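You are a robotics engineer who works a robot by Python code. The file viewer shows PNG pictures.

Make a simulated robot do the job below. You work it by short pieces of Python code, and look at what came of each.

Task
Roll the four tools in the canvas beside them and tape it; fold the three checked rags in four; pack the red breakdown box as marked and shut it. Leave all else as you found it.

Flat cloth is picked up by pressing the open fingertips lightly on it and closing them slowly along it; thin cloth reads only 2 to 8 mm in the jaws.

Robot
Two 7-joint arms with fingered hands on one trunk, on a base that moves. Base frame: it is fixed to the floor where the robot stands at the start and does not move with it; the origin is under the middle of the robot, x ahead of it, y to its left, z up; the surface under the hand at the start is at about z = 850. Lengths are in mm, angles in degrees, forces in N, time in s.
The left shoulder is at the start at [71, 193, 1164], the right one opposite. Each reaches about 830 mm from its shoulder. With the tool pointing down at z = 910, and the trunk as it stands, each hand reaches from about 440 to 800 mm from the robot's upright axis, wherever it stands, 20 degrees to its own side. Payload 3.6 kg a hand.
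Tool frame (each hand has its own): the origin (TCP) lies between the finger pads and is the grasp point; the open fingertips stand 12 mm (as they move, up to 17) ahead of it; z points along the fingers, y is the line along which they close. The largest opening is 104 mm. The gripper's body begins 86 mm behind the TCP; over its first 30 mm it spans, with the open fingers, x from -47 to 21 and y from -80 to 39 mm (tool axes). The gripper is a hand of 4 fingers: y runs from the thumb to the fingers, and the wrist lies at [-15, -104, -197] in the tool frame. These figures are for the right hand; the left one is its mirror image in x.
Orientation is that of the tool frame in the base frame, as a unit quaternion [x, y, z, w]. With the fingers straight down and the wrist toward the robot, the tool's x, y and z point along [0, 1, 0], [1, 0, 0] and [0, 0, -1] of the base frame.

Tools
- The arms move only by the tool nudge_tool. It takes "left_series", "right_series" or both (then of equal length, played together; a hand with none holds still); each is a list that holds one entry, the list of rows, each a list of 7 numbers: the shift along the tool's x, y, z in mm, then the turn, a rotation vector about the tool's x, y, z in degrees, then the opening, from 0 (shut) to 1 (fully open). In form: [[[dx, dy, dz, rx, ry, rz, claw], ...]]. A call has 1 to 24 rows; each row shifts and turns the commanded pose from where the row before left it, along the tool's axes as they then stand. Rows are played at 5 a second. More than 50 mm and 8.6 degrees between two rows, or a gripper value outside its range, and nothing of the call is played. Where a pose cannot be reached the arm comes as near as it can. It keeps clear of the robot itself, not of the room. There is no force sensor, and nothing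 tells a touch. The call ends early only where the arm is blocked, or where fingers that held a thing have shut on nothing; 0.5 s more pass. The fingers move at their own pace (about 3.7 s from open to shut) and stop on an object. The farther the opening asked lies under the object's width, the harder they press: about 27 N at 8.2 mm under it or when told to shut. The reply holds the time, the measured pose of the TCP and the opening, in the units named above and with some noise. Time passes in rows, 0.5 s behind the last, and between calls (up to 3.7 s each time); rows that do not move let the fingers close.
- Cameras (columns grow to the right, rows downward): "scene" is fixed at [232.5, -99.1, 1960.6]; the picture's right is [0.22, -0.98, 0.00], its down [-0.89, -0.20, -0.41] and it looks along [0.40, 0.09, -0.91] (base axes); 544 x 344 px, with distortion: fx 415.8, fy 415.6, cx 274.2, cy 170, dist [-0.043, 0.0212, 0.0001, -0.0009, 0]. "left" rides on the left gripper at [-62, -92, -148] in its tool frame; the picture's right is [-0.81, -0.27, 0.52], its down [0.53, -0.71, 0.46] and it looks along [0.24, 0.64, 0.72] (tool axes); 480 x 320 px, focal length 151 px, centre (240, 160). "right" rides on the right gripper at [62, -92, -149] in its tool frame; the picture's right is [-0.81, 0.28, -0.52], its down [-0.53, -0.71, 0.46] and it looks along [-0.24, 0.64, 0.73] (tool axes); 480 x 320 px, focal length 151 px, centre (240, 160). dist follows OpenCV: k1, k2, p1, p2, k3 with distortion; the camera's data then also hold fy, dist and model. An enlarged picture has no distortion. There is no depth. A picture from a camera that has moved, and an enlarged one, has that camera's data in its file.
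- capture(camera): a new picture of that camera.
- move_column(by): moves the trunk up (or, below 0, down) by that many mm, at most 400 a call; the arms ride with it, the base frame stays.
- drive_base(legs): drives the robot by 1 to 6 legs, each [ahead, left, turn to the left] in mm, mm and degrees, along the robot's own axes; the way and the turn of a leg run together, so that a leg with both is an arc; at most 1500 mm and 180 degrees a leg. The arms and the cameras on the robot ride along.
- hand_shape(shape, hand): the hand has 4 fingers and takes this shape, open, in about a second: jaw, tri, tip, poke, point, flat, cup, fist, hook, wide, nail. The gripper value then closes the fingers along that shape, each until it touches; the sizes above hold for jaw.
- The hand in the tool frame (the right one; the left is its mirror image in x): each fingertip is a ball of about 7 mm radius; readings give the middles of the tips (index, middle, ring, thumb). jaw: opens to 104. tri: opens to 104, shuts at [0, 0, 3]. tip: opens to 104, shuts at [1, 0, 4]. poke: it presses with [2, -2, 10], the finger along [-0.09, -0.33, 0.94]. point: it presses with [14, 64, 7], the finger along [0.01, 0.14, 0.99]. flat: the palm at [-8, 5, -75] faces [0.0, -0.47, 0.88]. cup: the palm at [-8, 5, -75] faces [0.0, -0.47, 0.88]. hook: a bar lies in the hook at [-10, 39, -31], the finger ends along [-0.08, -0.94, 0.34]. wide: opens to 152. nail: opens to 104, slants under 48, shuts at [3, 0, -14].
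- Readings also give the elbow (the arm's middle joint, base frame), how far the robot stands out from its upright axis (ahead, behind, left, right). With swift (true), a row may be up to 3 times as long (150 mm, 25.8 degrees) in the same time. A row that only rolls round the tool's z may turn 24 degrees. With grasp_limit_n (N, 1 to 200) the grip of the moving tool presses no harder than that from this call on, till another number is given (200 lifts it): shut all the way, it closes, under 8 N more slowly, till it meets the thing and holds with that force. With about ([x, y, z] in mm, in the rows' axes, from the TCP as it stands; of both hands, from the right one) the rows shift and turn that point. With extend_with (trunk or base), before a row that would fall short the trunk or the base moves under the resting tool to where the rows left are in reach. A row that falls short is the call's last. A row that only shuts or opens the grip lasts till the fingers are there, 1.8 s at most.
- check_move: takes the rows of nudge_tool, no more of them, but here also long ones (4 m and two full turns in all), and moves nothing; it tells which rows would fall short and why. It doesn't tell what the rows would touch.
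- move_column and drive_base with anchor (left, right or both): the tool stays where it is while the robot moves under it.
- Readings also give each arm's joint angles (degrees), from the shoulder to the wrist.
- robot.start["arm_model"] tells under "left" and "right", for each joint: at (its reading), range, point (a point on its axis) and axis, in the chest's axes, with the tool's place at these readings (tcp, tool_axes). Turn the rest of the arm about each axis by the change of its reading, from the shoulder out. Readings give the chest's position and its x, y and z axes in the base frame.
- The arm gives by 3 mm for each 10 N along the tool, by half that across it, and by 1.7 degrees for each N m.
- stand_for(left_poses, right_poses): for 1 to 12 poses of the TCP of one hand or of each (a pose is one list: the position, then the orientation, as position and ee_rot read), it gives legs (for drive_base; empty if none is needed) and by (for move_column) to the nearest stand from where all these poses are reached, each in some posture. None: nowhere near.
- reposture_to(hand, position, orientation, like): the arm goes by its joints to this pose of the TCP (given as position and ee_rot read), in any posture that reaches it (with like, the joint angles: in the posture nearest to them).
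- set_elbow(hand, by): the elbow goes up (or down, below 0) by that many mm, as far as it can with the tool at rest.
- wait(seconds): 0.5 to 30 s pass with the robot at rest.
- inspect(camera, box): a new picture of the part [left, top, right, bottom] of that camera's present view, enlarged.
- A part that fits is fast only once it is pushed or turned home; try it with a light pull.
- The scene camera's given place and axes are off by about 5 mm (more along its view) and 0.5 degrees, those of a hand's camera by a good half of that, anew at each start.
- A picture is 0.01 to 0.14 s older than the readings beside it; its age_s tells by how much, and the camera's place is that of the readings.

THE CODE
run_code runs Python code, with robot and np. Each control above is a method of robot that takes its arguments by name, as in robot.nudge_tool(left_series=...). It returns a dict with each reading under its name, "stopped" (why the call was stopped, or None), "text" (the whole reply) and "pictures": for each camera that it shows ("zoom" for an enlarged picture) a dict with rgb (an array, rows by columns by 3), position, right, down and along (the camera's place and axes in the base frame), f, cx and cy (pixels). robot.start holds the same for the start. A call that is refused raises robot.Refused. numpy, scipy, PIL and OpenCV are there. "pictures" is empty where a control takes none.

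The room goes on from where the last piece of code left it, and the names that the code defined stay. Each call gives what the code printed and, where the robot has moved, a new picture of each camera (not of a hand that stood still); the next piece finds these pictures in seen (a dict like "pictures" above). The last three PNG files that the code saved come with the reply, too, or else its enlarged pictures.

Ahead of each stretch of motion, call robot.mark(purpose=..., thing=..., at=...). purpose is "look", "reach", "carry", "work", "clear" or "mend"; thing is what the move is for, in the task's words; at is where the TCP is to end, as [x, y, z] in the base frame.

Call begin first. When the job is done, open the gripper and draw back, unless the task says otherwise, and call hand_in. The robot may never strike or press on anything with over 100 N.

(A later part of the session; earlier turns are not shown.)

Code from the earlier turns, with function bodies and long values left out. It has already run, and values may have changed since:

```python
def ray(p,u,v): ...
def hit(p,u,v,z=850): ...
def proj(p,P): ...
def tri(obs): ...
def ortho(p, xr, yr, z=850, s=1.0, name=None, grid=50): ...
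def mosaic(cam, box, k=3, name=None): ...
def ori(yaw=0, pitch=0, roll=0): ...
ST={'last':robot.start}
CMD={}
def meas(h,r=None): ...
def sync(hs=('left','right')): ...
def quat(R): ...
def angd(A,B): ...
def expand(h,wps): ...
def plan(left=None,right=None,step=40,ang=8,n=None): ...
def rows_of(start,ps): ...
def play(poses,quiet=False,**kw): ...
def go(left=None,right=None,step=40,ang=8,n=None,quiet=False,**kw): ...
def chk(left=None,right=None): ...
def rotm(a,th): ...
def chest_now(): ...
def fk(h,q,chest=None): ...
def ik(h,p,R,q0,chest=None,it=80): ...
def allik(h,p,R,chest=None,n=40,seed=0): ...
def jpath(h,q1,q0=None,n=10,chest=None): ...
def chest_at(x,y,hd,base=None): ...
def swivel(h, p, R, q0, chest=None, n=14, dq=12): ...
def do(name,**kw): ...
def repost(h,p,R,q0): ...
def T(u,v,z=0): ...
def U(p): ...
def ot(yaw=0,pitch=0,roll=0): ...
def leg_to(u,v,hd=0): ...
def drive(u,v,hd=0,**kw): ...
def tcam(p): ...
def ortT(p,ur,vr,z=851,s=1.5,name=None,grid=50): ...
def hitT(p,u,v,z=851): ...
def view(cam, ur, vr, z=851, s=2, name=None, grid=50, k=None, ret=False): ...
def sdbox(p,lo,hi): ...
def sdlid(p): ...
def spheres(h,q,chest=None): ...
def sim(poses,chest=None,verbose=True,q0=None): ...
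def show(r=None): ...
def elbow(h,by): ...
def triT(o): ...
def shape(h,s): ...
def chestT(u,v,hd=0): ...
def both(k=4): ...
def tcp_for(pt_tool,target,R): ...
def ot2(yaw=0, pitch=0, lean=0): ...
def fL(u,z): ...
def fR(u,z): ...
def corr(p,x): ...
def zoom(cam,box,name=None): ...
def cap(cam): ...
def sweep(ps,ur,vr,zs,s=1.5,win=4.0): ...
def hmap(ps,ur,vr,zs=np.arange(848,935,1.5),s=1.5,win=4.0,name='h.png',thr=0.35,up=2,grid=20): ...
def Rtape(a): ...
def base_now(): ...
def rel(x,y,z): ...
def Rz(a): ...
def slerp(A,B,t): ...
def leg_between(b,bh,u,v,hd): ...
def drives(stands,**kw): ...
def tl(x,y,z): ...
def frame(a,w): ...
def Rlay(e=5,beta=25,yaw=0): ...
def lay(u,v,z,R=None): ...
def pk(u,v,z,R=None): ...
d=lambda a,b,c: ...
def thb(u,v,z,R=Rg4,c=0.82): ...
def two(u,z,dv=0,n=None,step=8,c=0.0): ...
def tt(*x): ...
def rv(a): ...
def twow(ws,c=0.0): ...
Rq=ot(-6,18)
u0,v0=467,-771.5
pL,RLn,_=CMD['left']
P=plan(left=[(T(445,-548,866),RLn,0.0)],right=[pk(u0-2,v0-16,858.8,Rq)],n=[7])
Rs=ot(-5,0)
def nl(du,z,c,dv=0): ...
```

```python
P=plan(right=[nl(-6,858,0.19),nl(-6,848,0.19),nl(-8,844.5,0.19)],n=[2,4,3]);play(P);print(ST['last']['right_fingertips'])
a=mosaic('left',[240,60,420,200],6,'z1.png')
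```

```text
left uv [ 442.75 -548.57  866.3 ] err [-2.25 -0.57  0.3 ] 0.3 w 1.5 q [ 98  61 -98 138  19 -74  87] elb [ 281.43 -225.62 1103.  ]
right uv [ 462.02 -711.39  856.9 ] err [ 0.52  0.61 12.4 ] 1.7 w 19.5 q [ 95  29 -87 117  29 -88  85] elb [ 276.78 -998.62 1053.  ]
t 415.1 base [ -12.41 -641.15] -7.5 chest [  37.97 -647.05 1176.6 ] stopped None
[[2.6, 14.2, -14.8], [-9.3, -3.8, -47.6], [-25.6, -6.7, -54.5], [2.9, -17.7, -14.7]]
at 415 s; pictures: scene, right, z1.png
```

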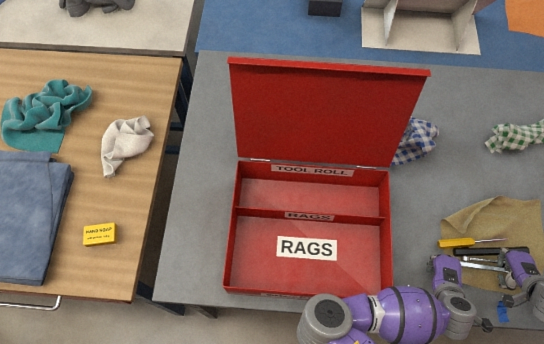

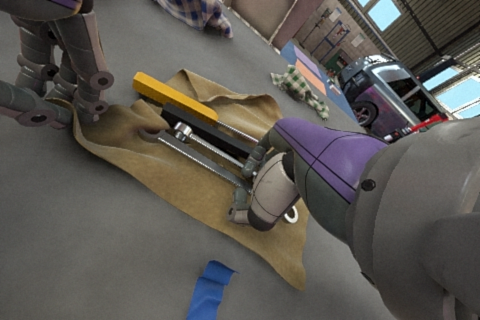

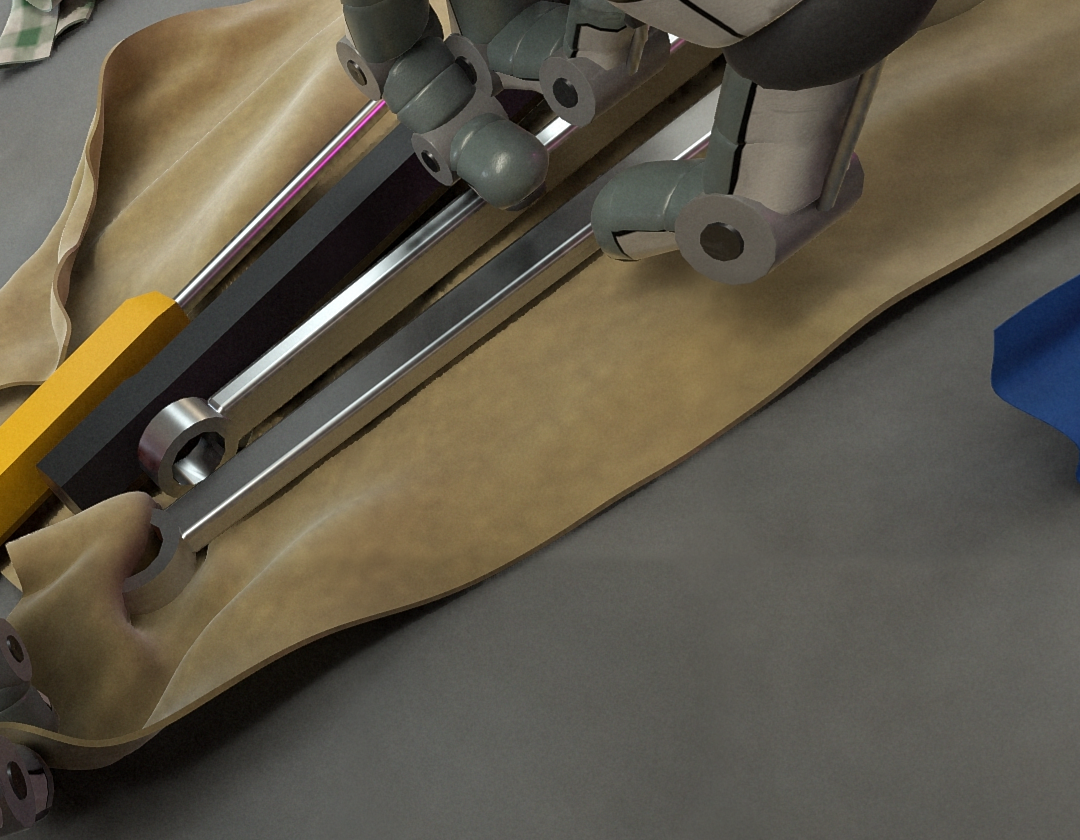

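```python
Lw=[(T(445,-548,867),RLn,0.0),(T(408,-547,868),ot(-12,-4),0.0)]
P=plan(right=[nl(-6,870,0.19),nl(-10,885,0.19)],left=Lw,n=[2,7]);sim(P);play(P)
a=mosaic('left',[200,40,480,260],4,'z1.png');b=mosaic('right',[40,60,300,280],4,'z2.png')
```

```text
left rows 9 fail None {'box': (49, 'forearm', 0), 'lid': (240, 'palm', 1), 'table': (49, 'palm', 8)} q [102.59  59.71 -96.12 139.11  37.04 -77.18  82.37] elb [ 288.47 -229.35 1115.3 ]
right rows 9 fail None {'box': (225, 'cam', 0), 'lid': (355, 'palm', 1), 'table': (39, 'palm', 0)} q [ 97.55  28.35 -84.61 118.63  35.03 -91.27  84.09] elb [ 281.97 -997.88 1068.34]
arm-arm 38 0
left uv [ 407.18 -548.35  868.2 ] err [-0.82 -1.35  0.2 ] 0.5 w 1.5 q [102  60 -95 140  36 -78  83] elb [ 289.88 -229.93 1111.  ]
right uv [ 458.09 -712.61  884.9 ] err [-1.41 -0.61 -0.1 ] 0.3 w 22.7 q [ 98  29 -86 120  35 -91  85] elb [ 283.7  -999.66 1071.  ]
t 417.5 base [ -12.4  -641.05] -7.5 chest [  40.06 -647.27 1175.7 ] stopped None
at 418 s; pictures: scene, right, left, z1.png, z2.png
```

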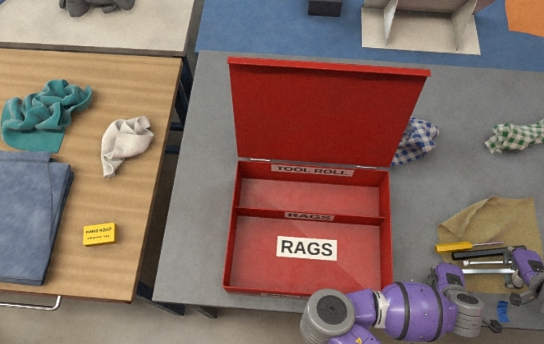

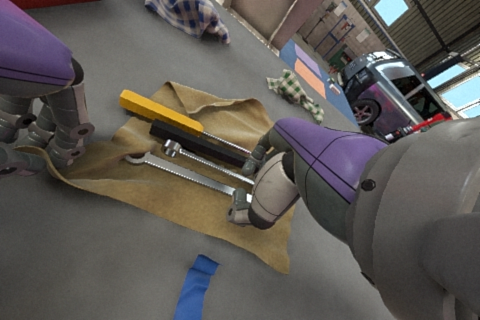

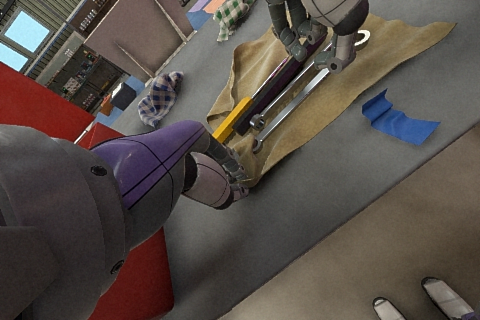

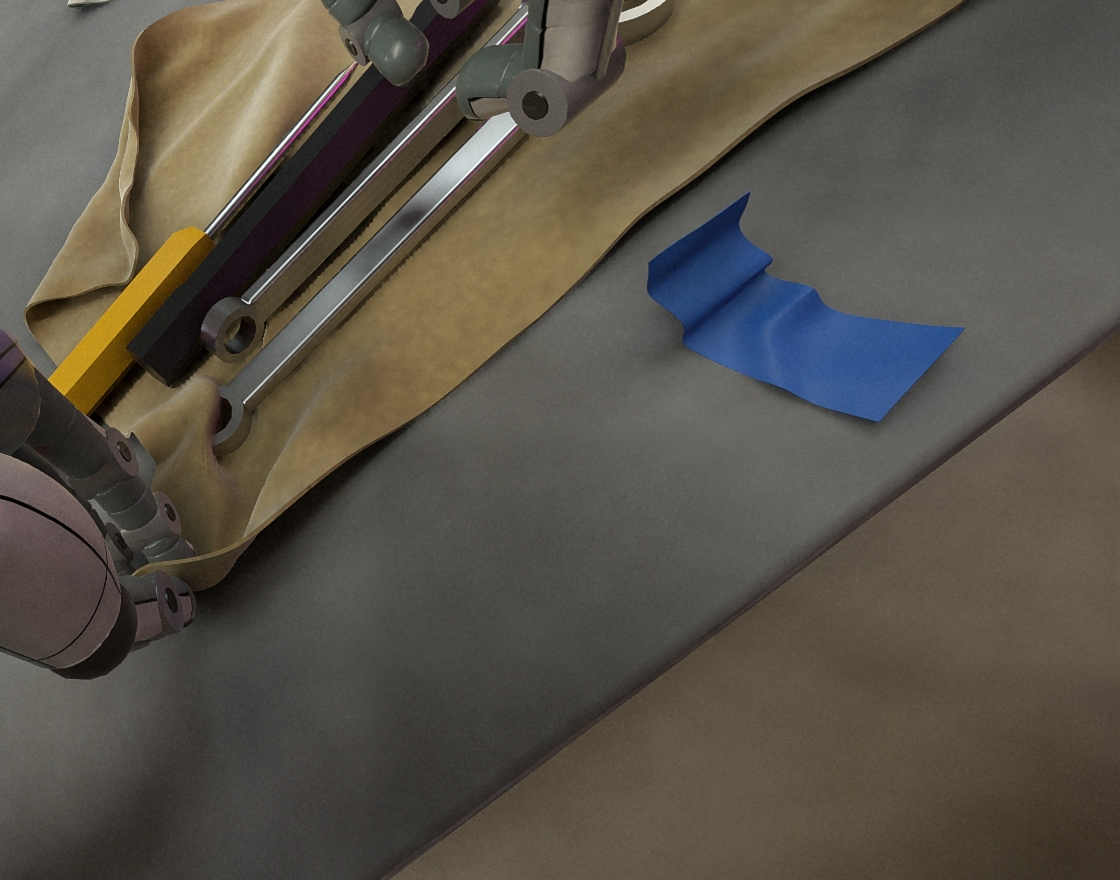

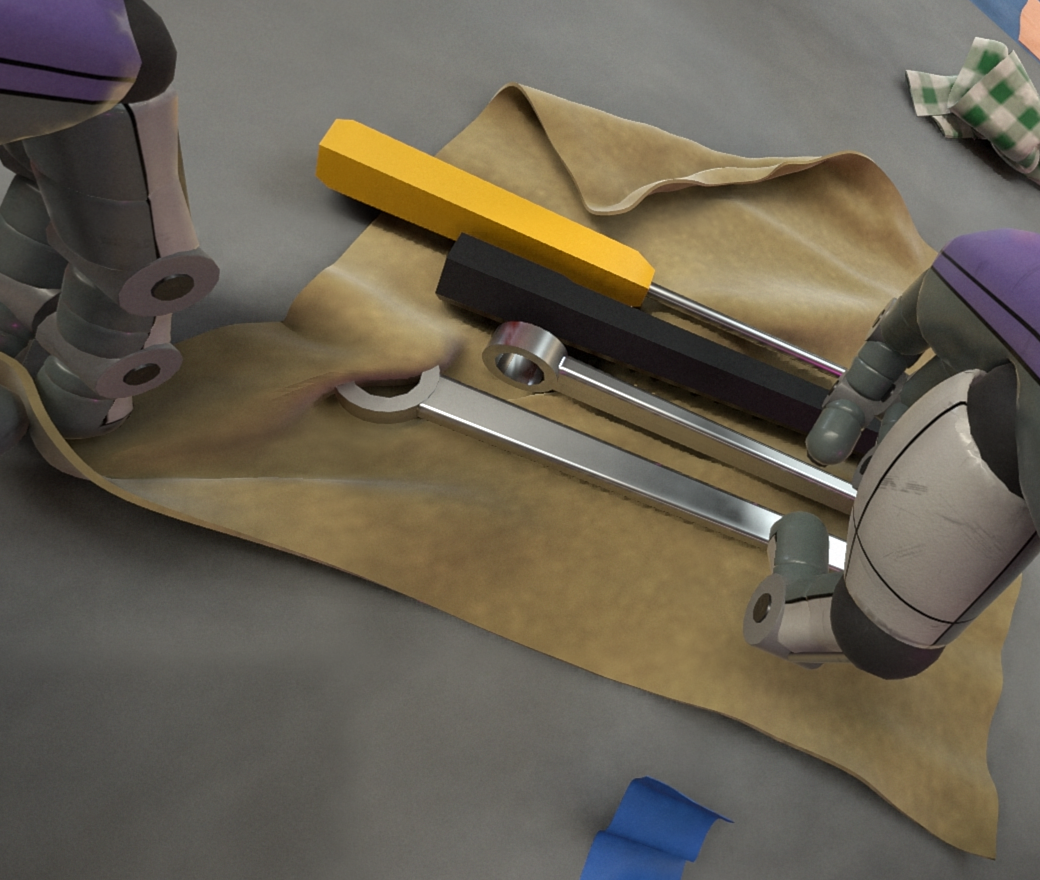

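```python
m2=view('right',(380,600),(-820,-540),858,4,'s2.png',grid=20)
m=view('scene',(380,680),(-850,-530),858,3,'s.png',grid=20)
```

```text
at 418 s; pictures: s2.png, s.png
```

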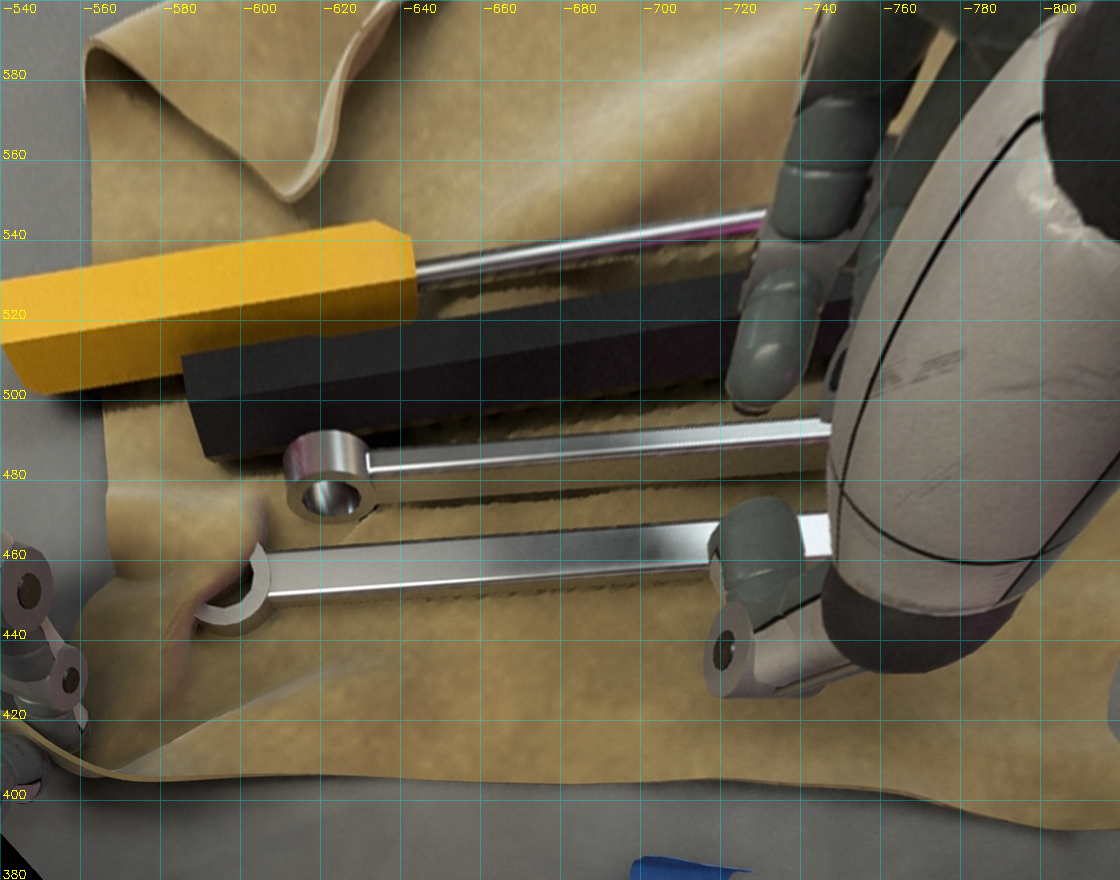

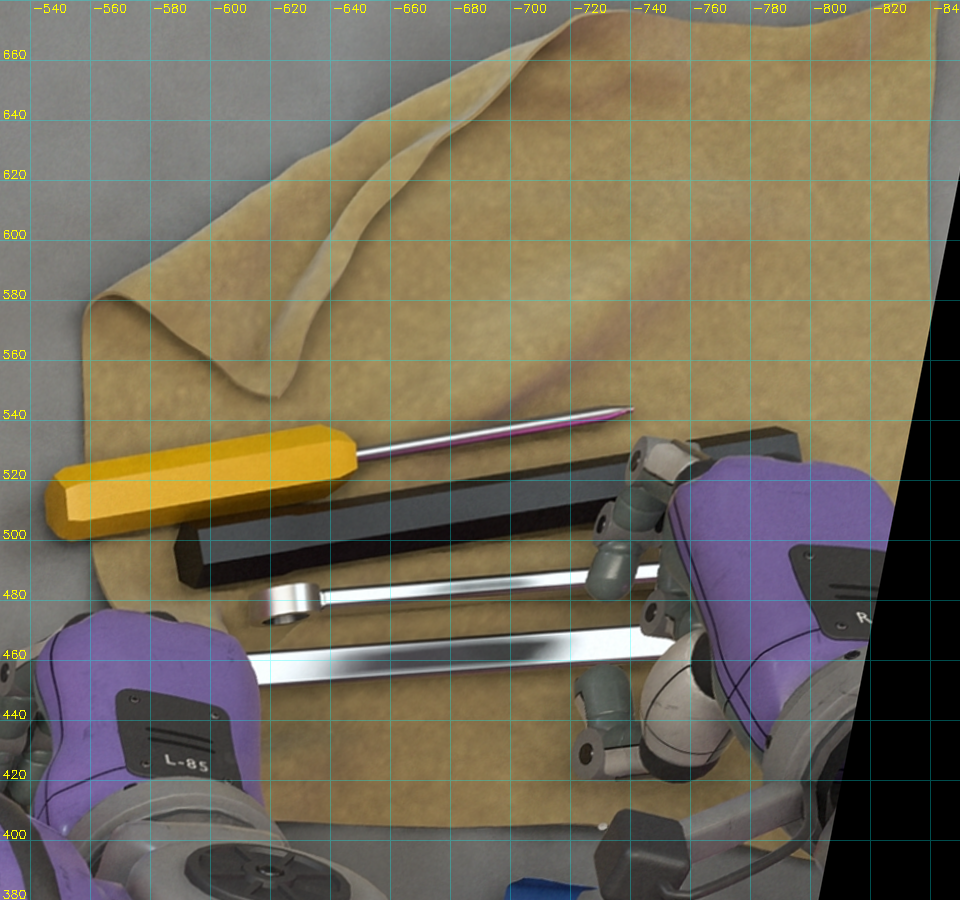

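```python
Rs=ot(4,0)
def nl(u,z,c,v=-708): return (T(u,v,z),Rs,c)
P=plan(right=[nl(455,860,0.19),nl(456,853.5,0.19),nl(473,853.5,0.19),nl(463,852,0.19)],n=[3,2,5,2]);play(P);print(ST['last']['right_fingertips'])
a=mosaic('left',[220,10,400,170],6,'z1.png');m2=view('right',(380,600),(-820,-540),858,4,'s2.png',grid=20)
```

```text
left uv [ 406.66 -548.48  868.3 ] err [-1.34 -1.48  0.3 ] 0.5 w 1.5 q [104  60 -98 140  36 -78  84] elb [ 291.85 -230.23 1116.  ]
right uv [ 463.39 -707.65  857.9 ] err [0.39 0.35 5.9 ] 1.2 w 21.6 q [ 97  31 -88 118  32 -80  78] elb [  275.14 -1009.49  1063.  ]
t 420.4 base [ -12.41 -641.15] -7.5 chest [  39.42 -647.48 1175.3 ] stopped None
[[2.2, 20.3, -11.8], [-9.3, -3.8, -47.6], [-25.6, -6.7, -54.5], [2.9, -17.7, -14.7]]
at 420 s; pictures: scene, right, z1.png, s2.png
```

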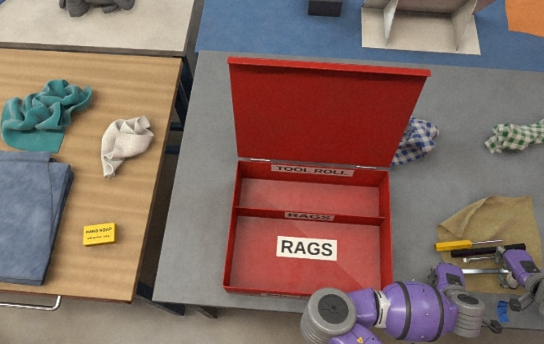

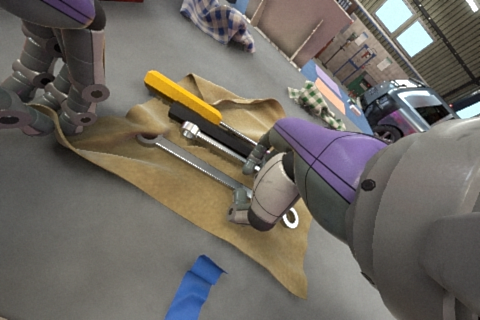

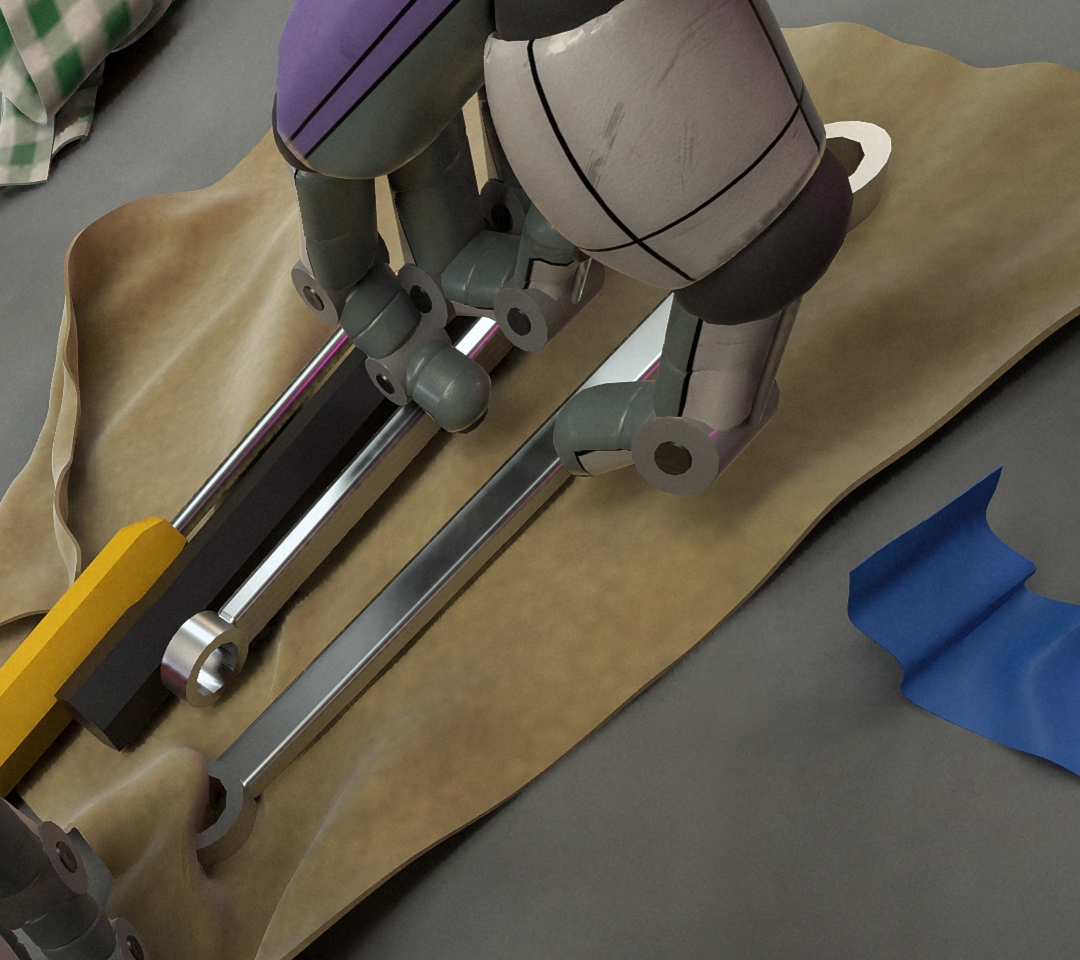

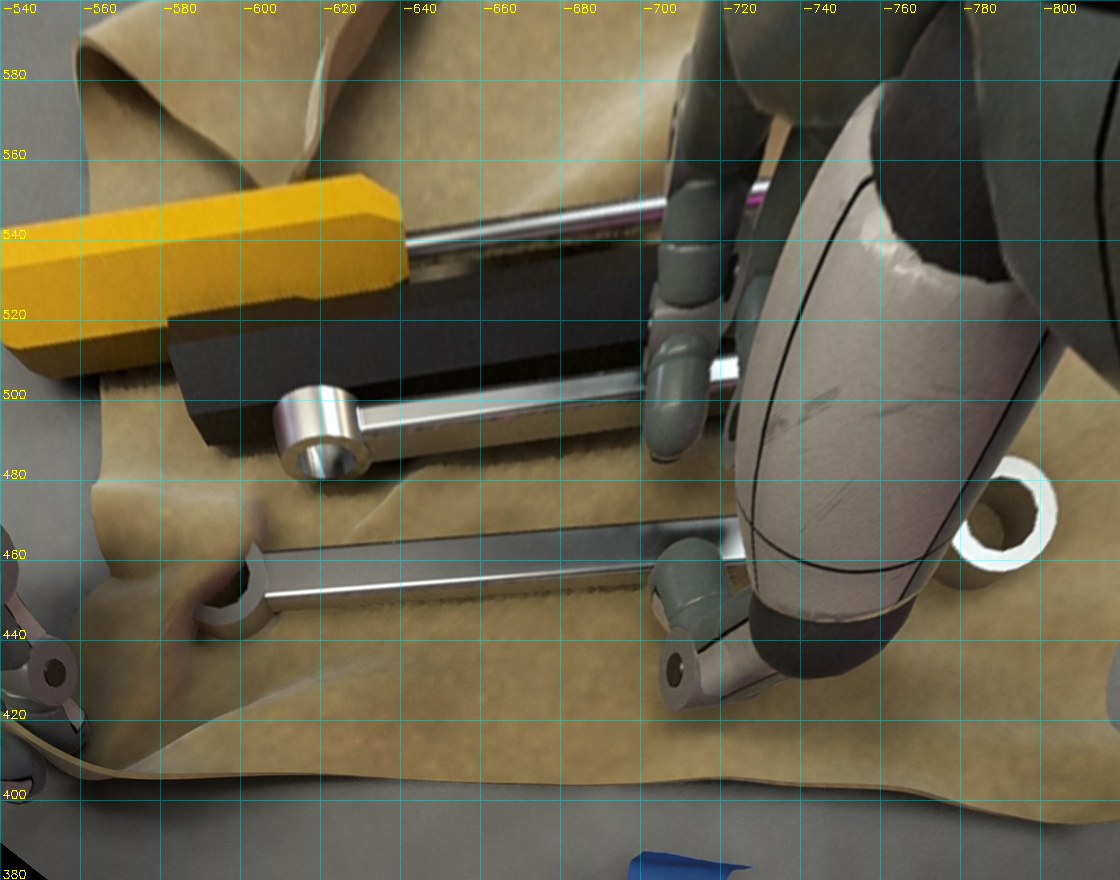

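```python
Rw8=ot(4,-8)
go(right=[nl(460,885,0.3),(T(440,-780,895),Rw8,0.62)],n=[3,7],quiet=True)
ft=np.array(ST['last']['right_fingertips']);print(ft)
pm,Rm=meas('right')[:2];print(U(pm+Rm@ft[0]))
a=mosaic('left',[300,0,440,120],6,'z1.png');b=mosaic('right',[170,120,330,270],6,'z2.png')
```

```text
[[  0.1  38.9  -2.2]
 [ -9.3  -3.8 -47.6]
 [-25.6  -6.7 -54.5]
 [  0.4 -39.1  -2. ]]
[ 477.96 -777.53  891.49]
at 423 s; pictures: scene, right, z1.png, z2.png
```

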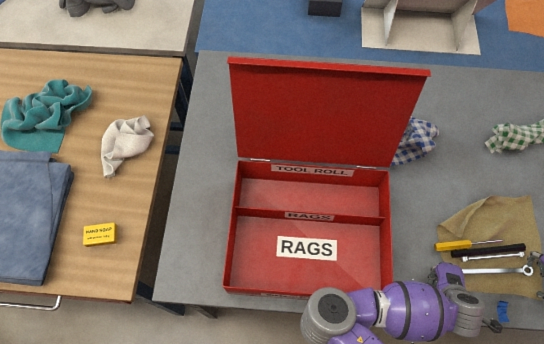

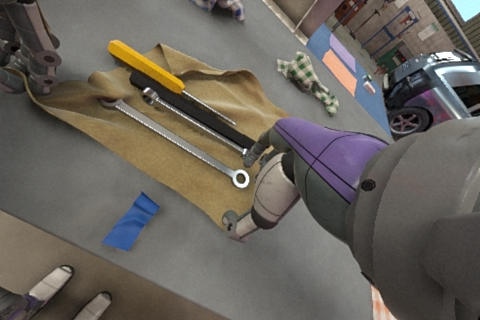

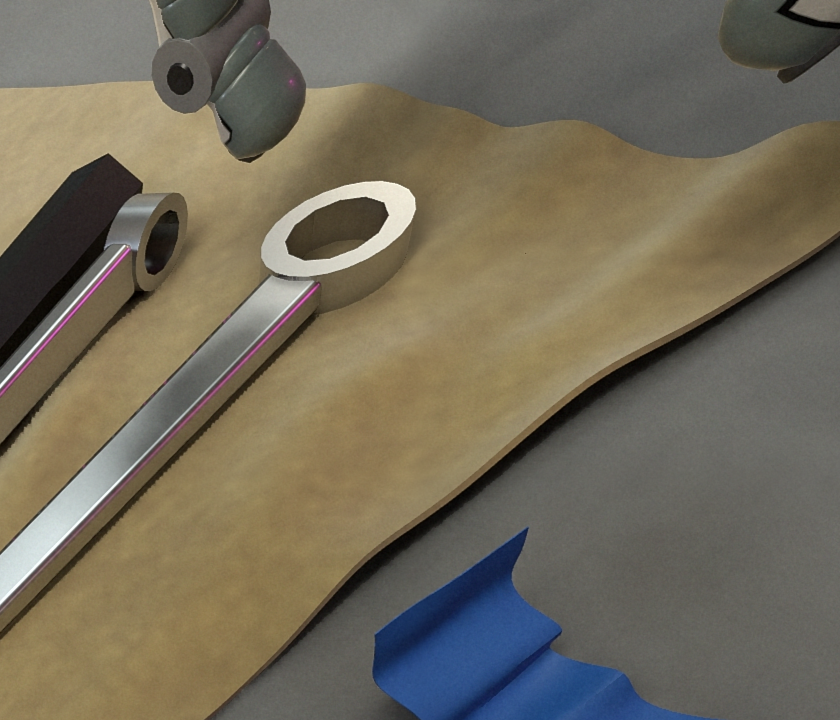

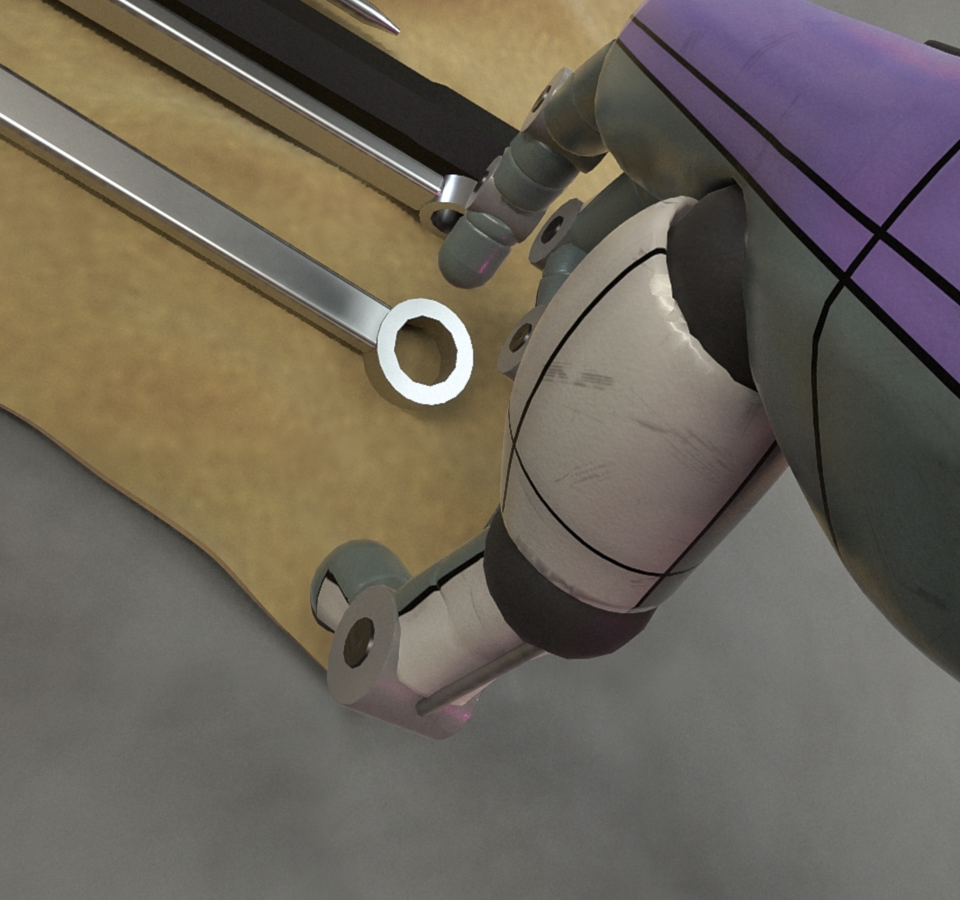

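```python
Xr,e=triT([(a,338,229),(b,425,350)]);print('ring',Xr,e)
Xf,e=triT([(a,262,117),(b,468,259)]);print('tip',Xf,e)
dl=Xr-Xf;p0=CMD['right'][0]
pin=p0+d(dl[0]+1,dl[1],dl[2]+0.0)
P=plan(right=[(pin+d(3,0,10),Rw8,0.62),(pin,Rw8,0.62),(pin+d(-26,0,-0.5),Rw8,0.62),(pin+d(-23,0,18),Rw8,0.62)],n=[2,3,6,2]);play(P)
m=view('scene',(380,680),(-850,-530),858,3,'s.png',grid=20);m2=view('right',(380,600),(-820,-540),858,4,'s2.png',grid=20)
```

```text
ring [ 468.22 -787.57  862.08] [0.8 0.8]
tip [ 478.22 -777.58  890.51] [0.7 0.7]
left uv [ 407.58 -548.41  867.9 ] err [-0.42 -1.41 -0.1 ] 0.5 w 1.5 q [104  60 -98 140  36 -77  84] elb [ 291.85 -230.23 1117.  ]
right uv [ 406.45 -790.57  884.6 ] err [-1.55 -0.58  0.03] 0.3 w 64.3 q [ 99  48 -84 130  48 -82  71] elb [  221.09 -1079.3   1092.  ]
t 426.0 base [ -12.4  -641.05] -7.5 chest [  40.06 -647.27 1175.7 ] stopped None
at 426 s; pictures: scene, right, s.png, s2.png
```

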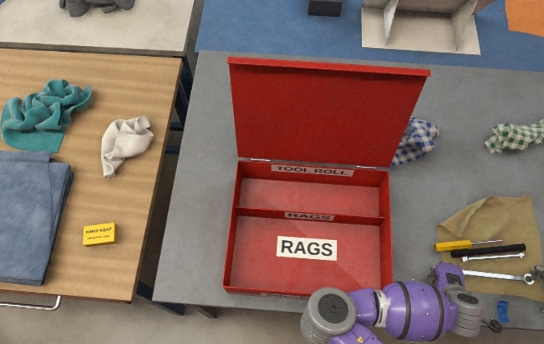

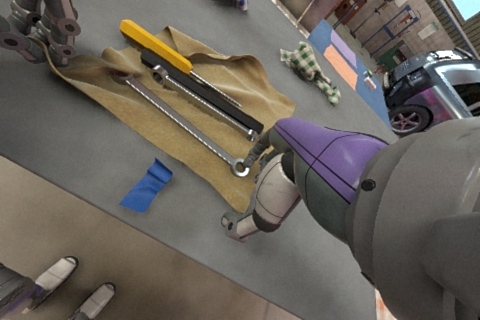

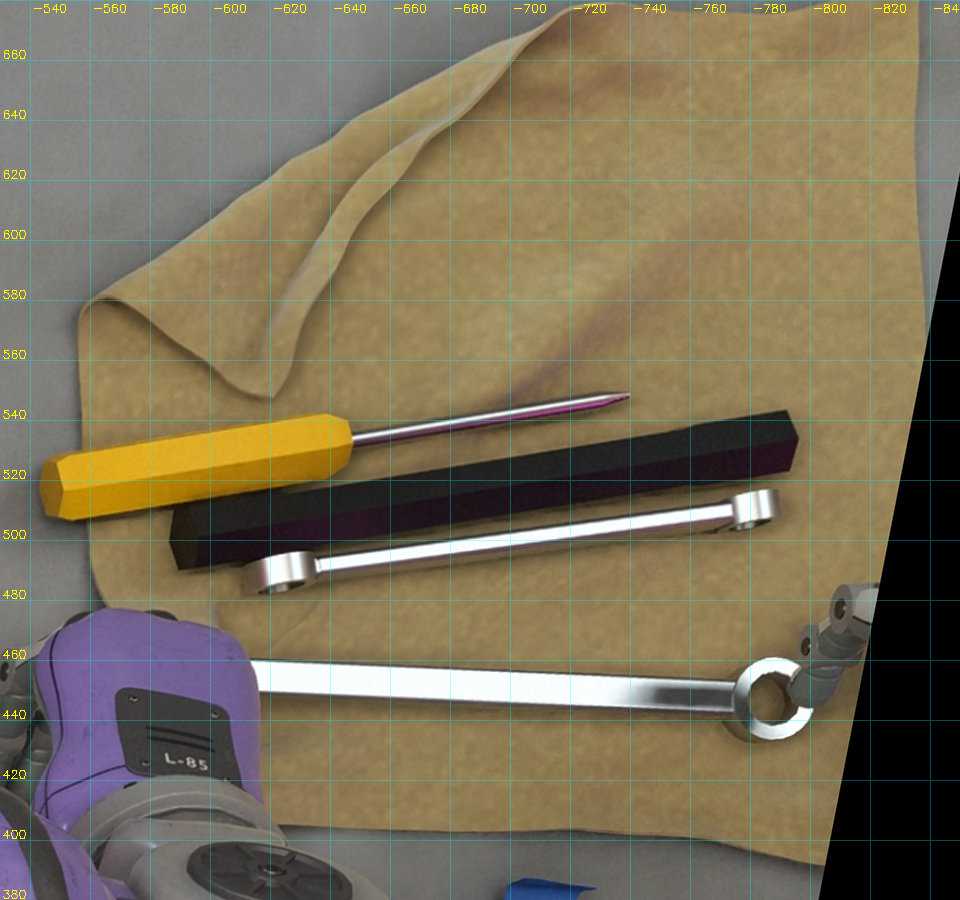

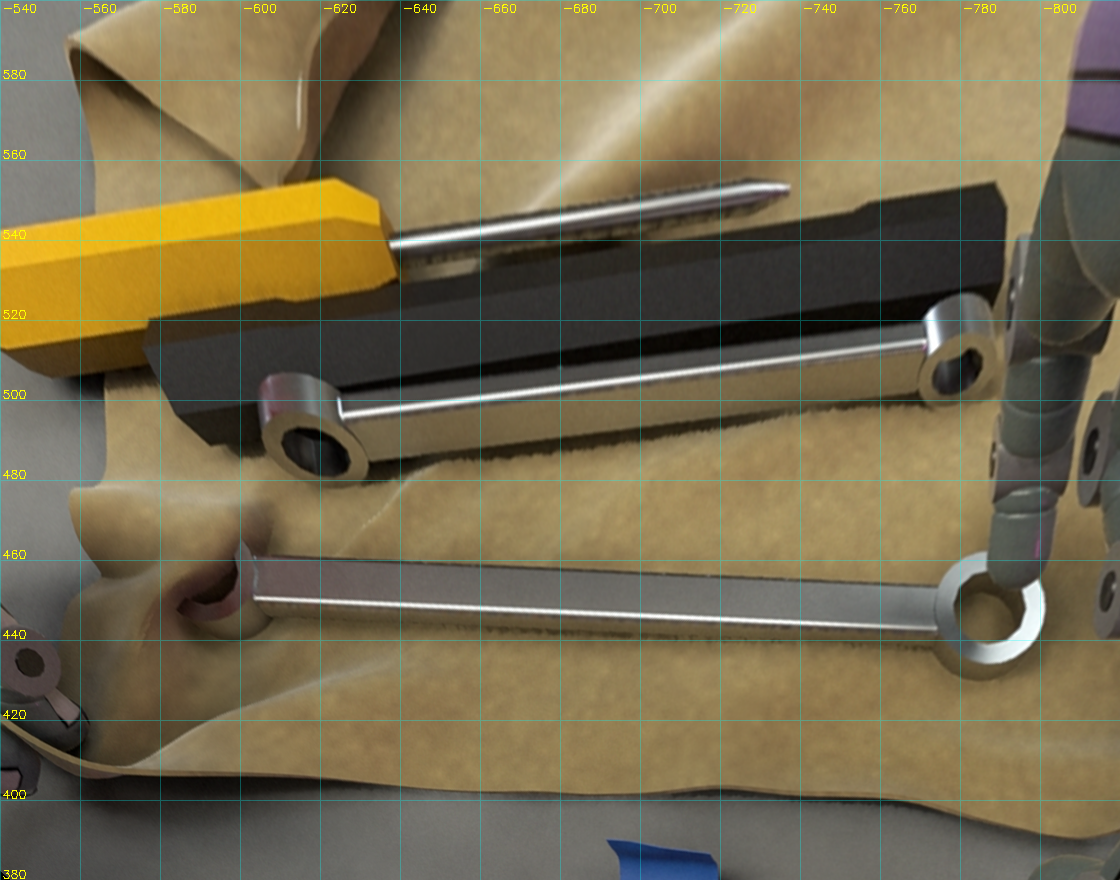

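```python
Rs=ot(-3,0)
def nl(u,z,c,v=-677): return (T(u,v,z),Rs,c)
P=plan(right=[(T(440,-740,895),Rs,0.4),nl(453,872,0.22),nl(453,852,0.22),nl(453,845,0.22)],n=[4,4,2,3]);sim(P)
play(P);print(ST['last']['right_fingertips'])
a=mosaic('left',[220,40,400,200],6,'z1.png')
```

```text
right rows 13 fail None {'box': (191, 'cam', 12), 'lid': (332, 'palm', 7), 'table': (27, 'palm', 12)} q [ 94.92  22.83 -89.56 114.84  29.89 -89.14  86.92] elb [ 291.31 -970.4  1047.9 ]
arm-arm 13 7
left uv [ 407.48 -548.4   867.9 ] err [-0.52 -1.4  -0.1 ] 0.5 w 1.5 q [104  60 -97 140  37 -78  84] elb [ 291.85 -230.23 1116.  ]
right uv [ 451.26 -677.5   845.3 ] err [-1.74 -0.5   0.3 ] 0.4 w 23.3 q [ 95  23 -89 115  30 -89  87] elb [ 289.87 -972.28 1047.  ]
t 428.9 base [ -12.4  -641.05] -7.5 chest [  40.16 -647.28 1174.7 ] stopped None
[[2.8, 19.4, -14.1], [-9.3, -3.8, -47.6], [-25.6, -6.7, -54.5], [1.4, -19.6, -15.4]]
at 429 s; pictures: scene, right, z1.png
```

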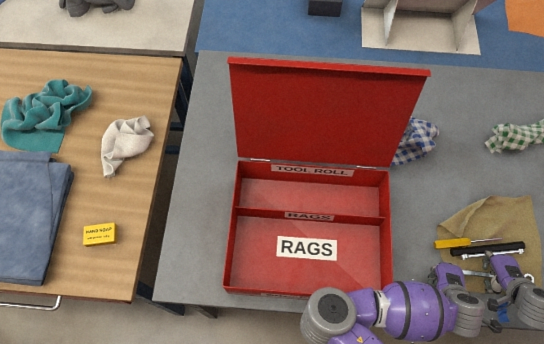

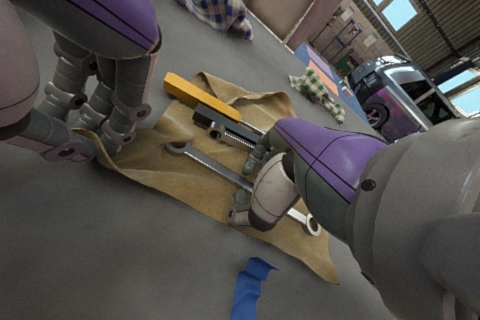

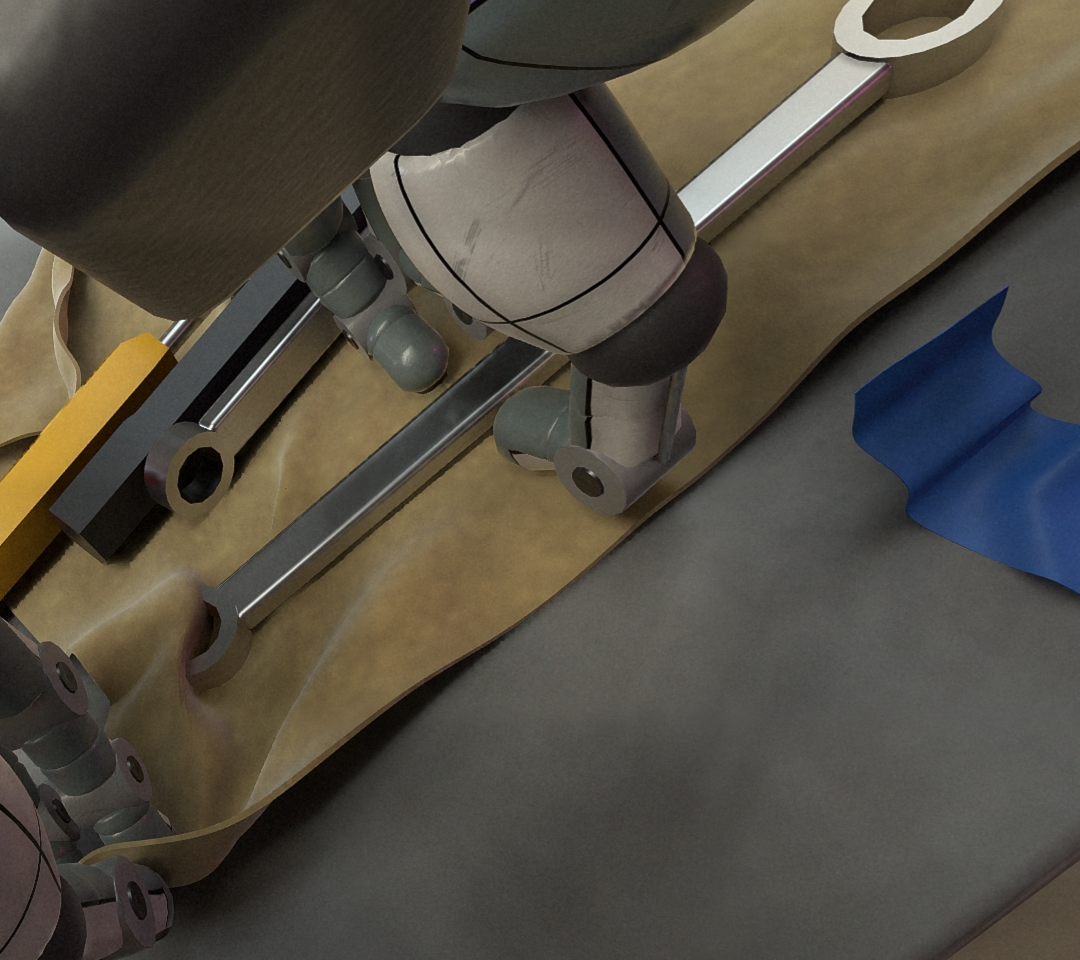

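```python
go(right=[nl(453,843.3,0.22)],n=[1],quiet=True)
go(right=[nl(453,843.3,0.0)],n=[1],grasp_limit_n=7)
print(ST['last']['right_fingertips'])
go(right=[nl(453,866,0.0)],n=[4])
print(ST['last']['right_fingertips'])
a=mosaic('left',[220,40,400,200],6,'z1.png');b=mosaic('right',[100,100,330,280],5,'z2.png')
```

```text
left uv [ 407.49 -548.3   868.  ] err [-0.51 -1.3   0.  ] 0.5 w 1.5 q [104  60 -97 140  37 -78  84] elb [ 291.85 -230.23 1116.  ]
right uv [ 451.45 -677.63  843.8 ] err [-1.55 -0.63  0.5 ] 0.4 w 9.9 q [ 95  23 -89 115  30 -89  87] elb [ 289.87 -972.28 1046.  ]
t 431.1 base [ -12.4  -641.05] -7.5 chest [  40.16 -647.28 1174.7 ] stopped None
[[3.6, 11.3, -14.0], [-9.1, -3.6, -52.3], [-25.3, -7.3, -60.0], [2.7, -13.4, -16.1]]
left uv [ 407.48 -548.4   868.  ] err [-0.52 -1.4   0.  ] 0.5 w 1.5 q [104  60 -97 140  37 -78  84] elb [ 291.85 -230.23 1116.  ]
right uv [ 451.02 -677.76  866.1 ] err [-1.98 -0.76  0.1 ] 0.4 w 7.6 q [ 97  23 -88 117  33 -91  87] elb [ 294.81 -973.03 1058.  ]
t 432.3 base [ -12.4  -641.05] -7.5 chest [  40.26 -647.3  1174.7 ] stopped None
[[3.8, 9.8, -12.6], [-9.2, -2.6, -58.0], [-24.6, -4.8, -65.7], [2.0, -12.5, -16.1]]
at 432 s; pictures: scene, right, z1.png, z2.png
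```

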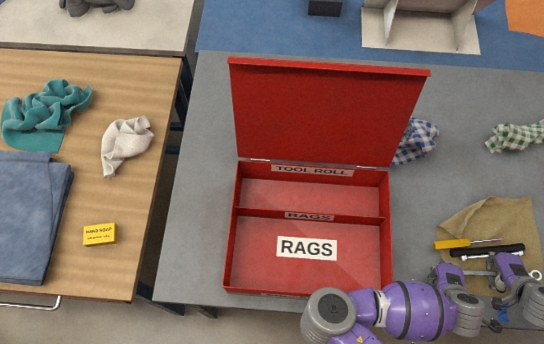

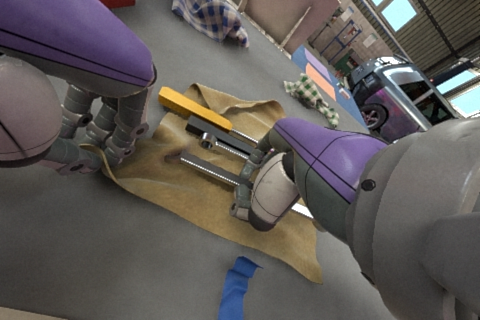

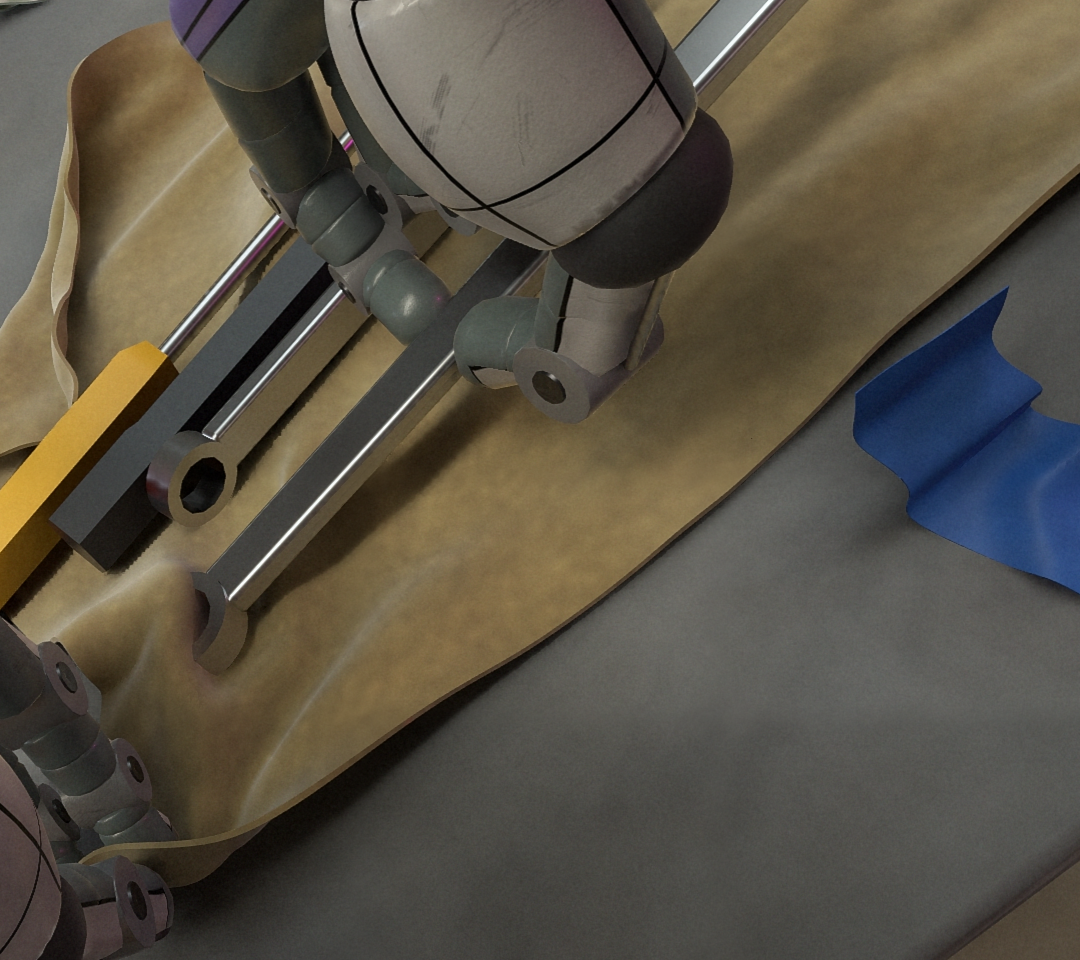

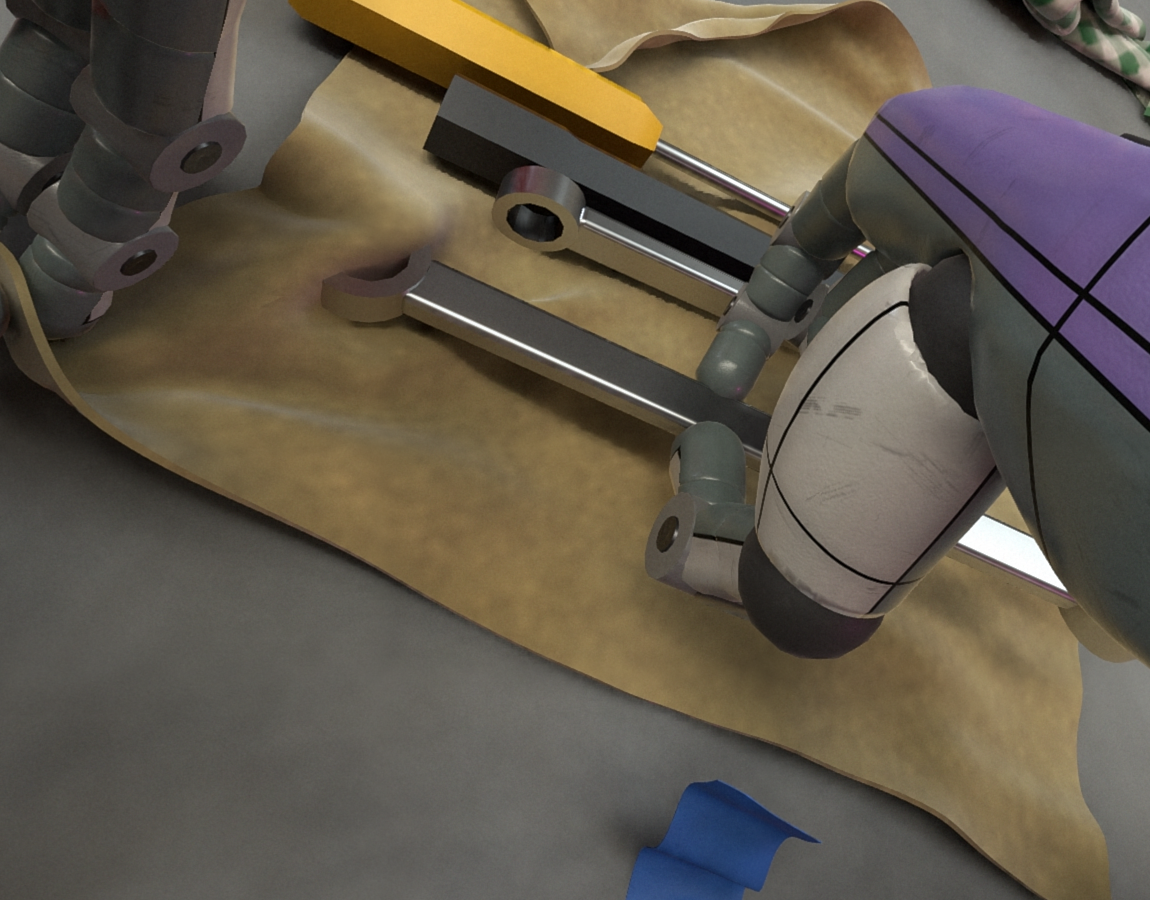

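```python
go(right=[nl(440,896,0.0,v=-672)],n=[7],grasp_limit_n=10)
print(ST['last']['right_fingertips'])
a=mosaic('left',[200,20,420,200],5,'z1.png');b=mosaic('right',[100,100,330,280],5,'z2.png')
```

```text
left uv [ 407.48 -548.4   867.9 ] err [-0.52 -1.4  -0.1 ] 0.5 w 1.5 q [104  60 -97 140  37 -78  84] elb [ 291.85 -230.23 1116.  ]
right uv [ 438.55 -672.64  896.6 ] err [-1.45 -0.64  0.6 ] 0.4 w 6.5 q [ 99  22 -85 121  36 -96  88] elb [ 300.36 -969.82 1068.  ]
t 434.2 base [ -12.4  -641.05] -7.5 chest [  40.36 -647.31 1174.6 ] stopped None
[[4.4, 10.4, -13.5], [-9.1, -3.6, -58.9], [-24.8, -4.3, -65.8], [3.4, -13.1, -15.3]]
at 434 s; pictures: scene, right, z1.png, z2.png
```

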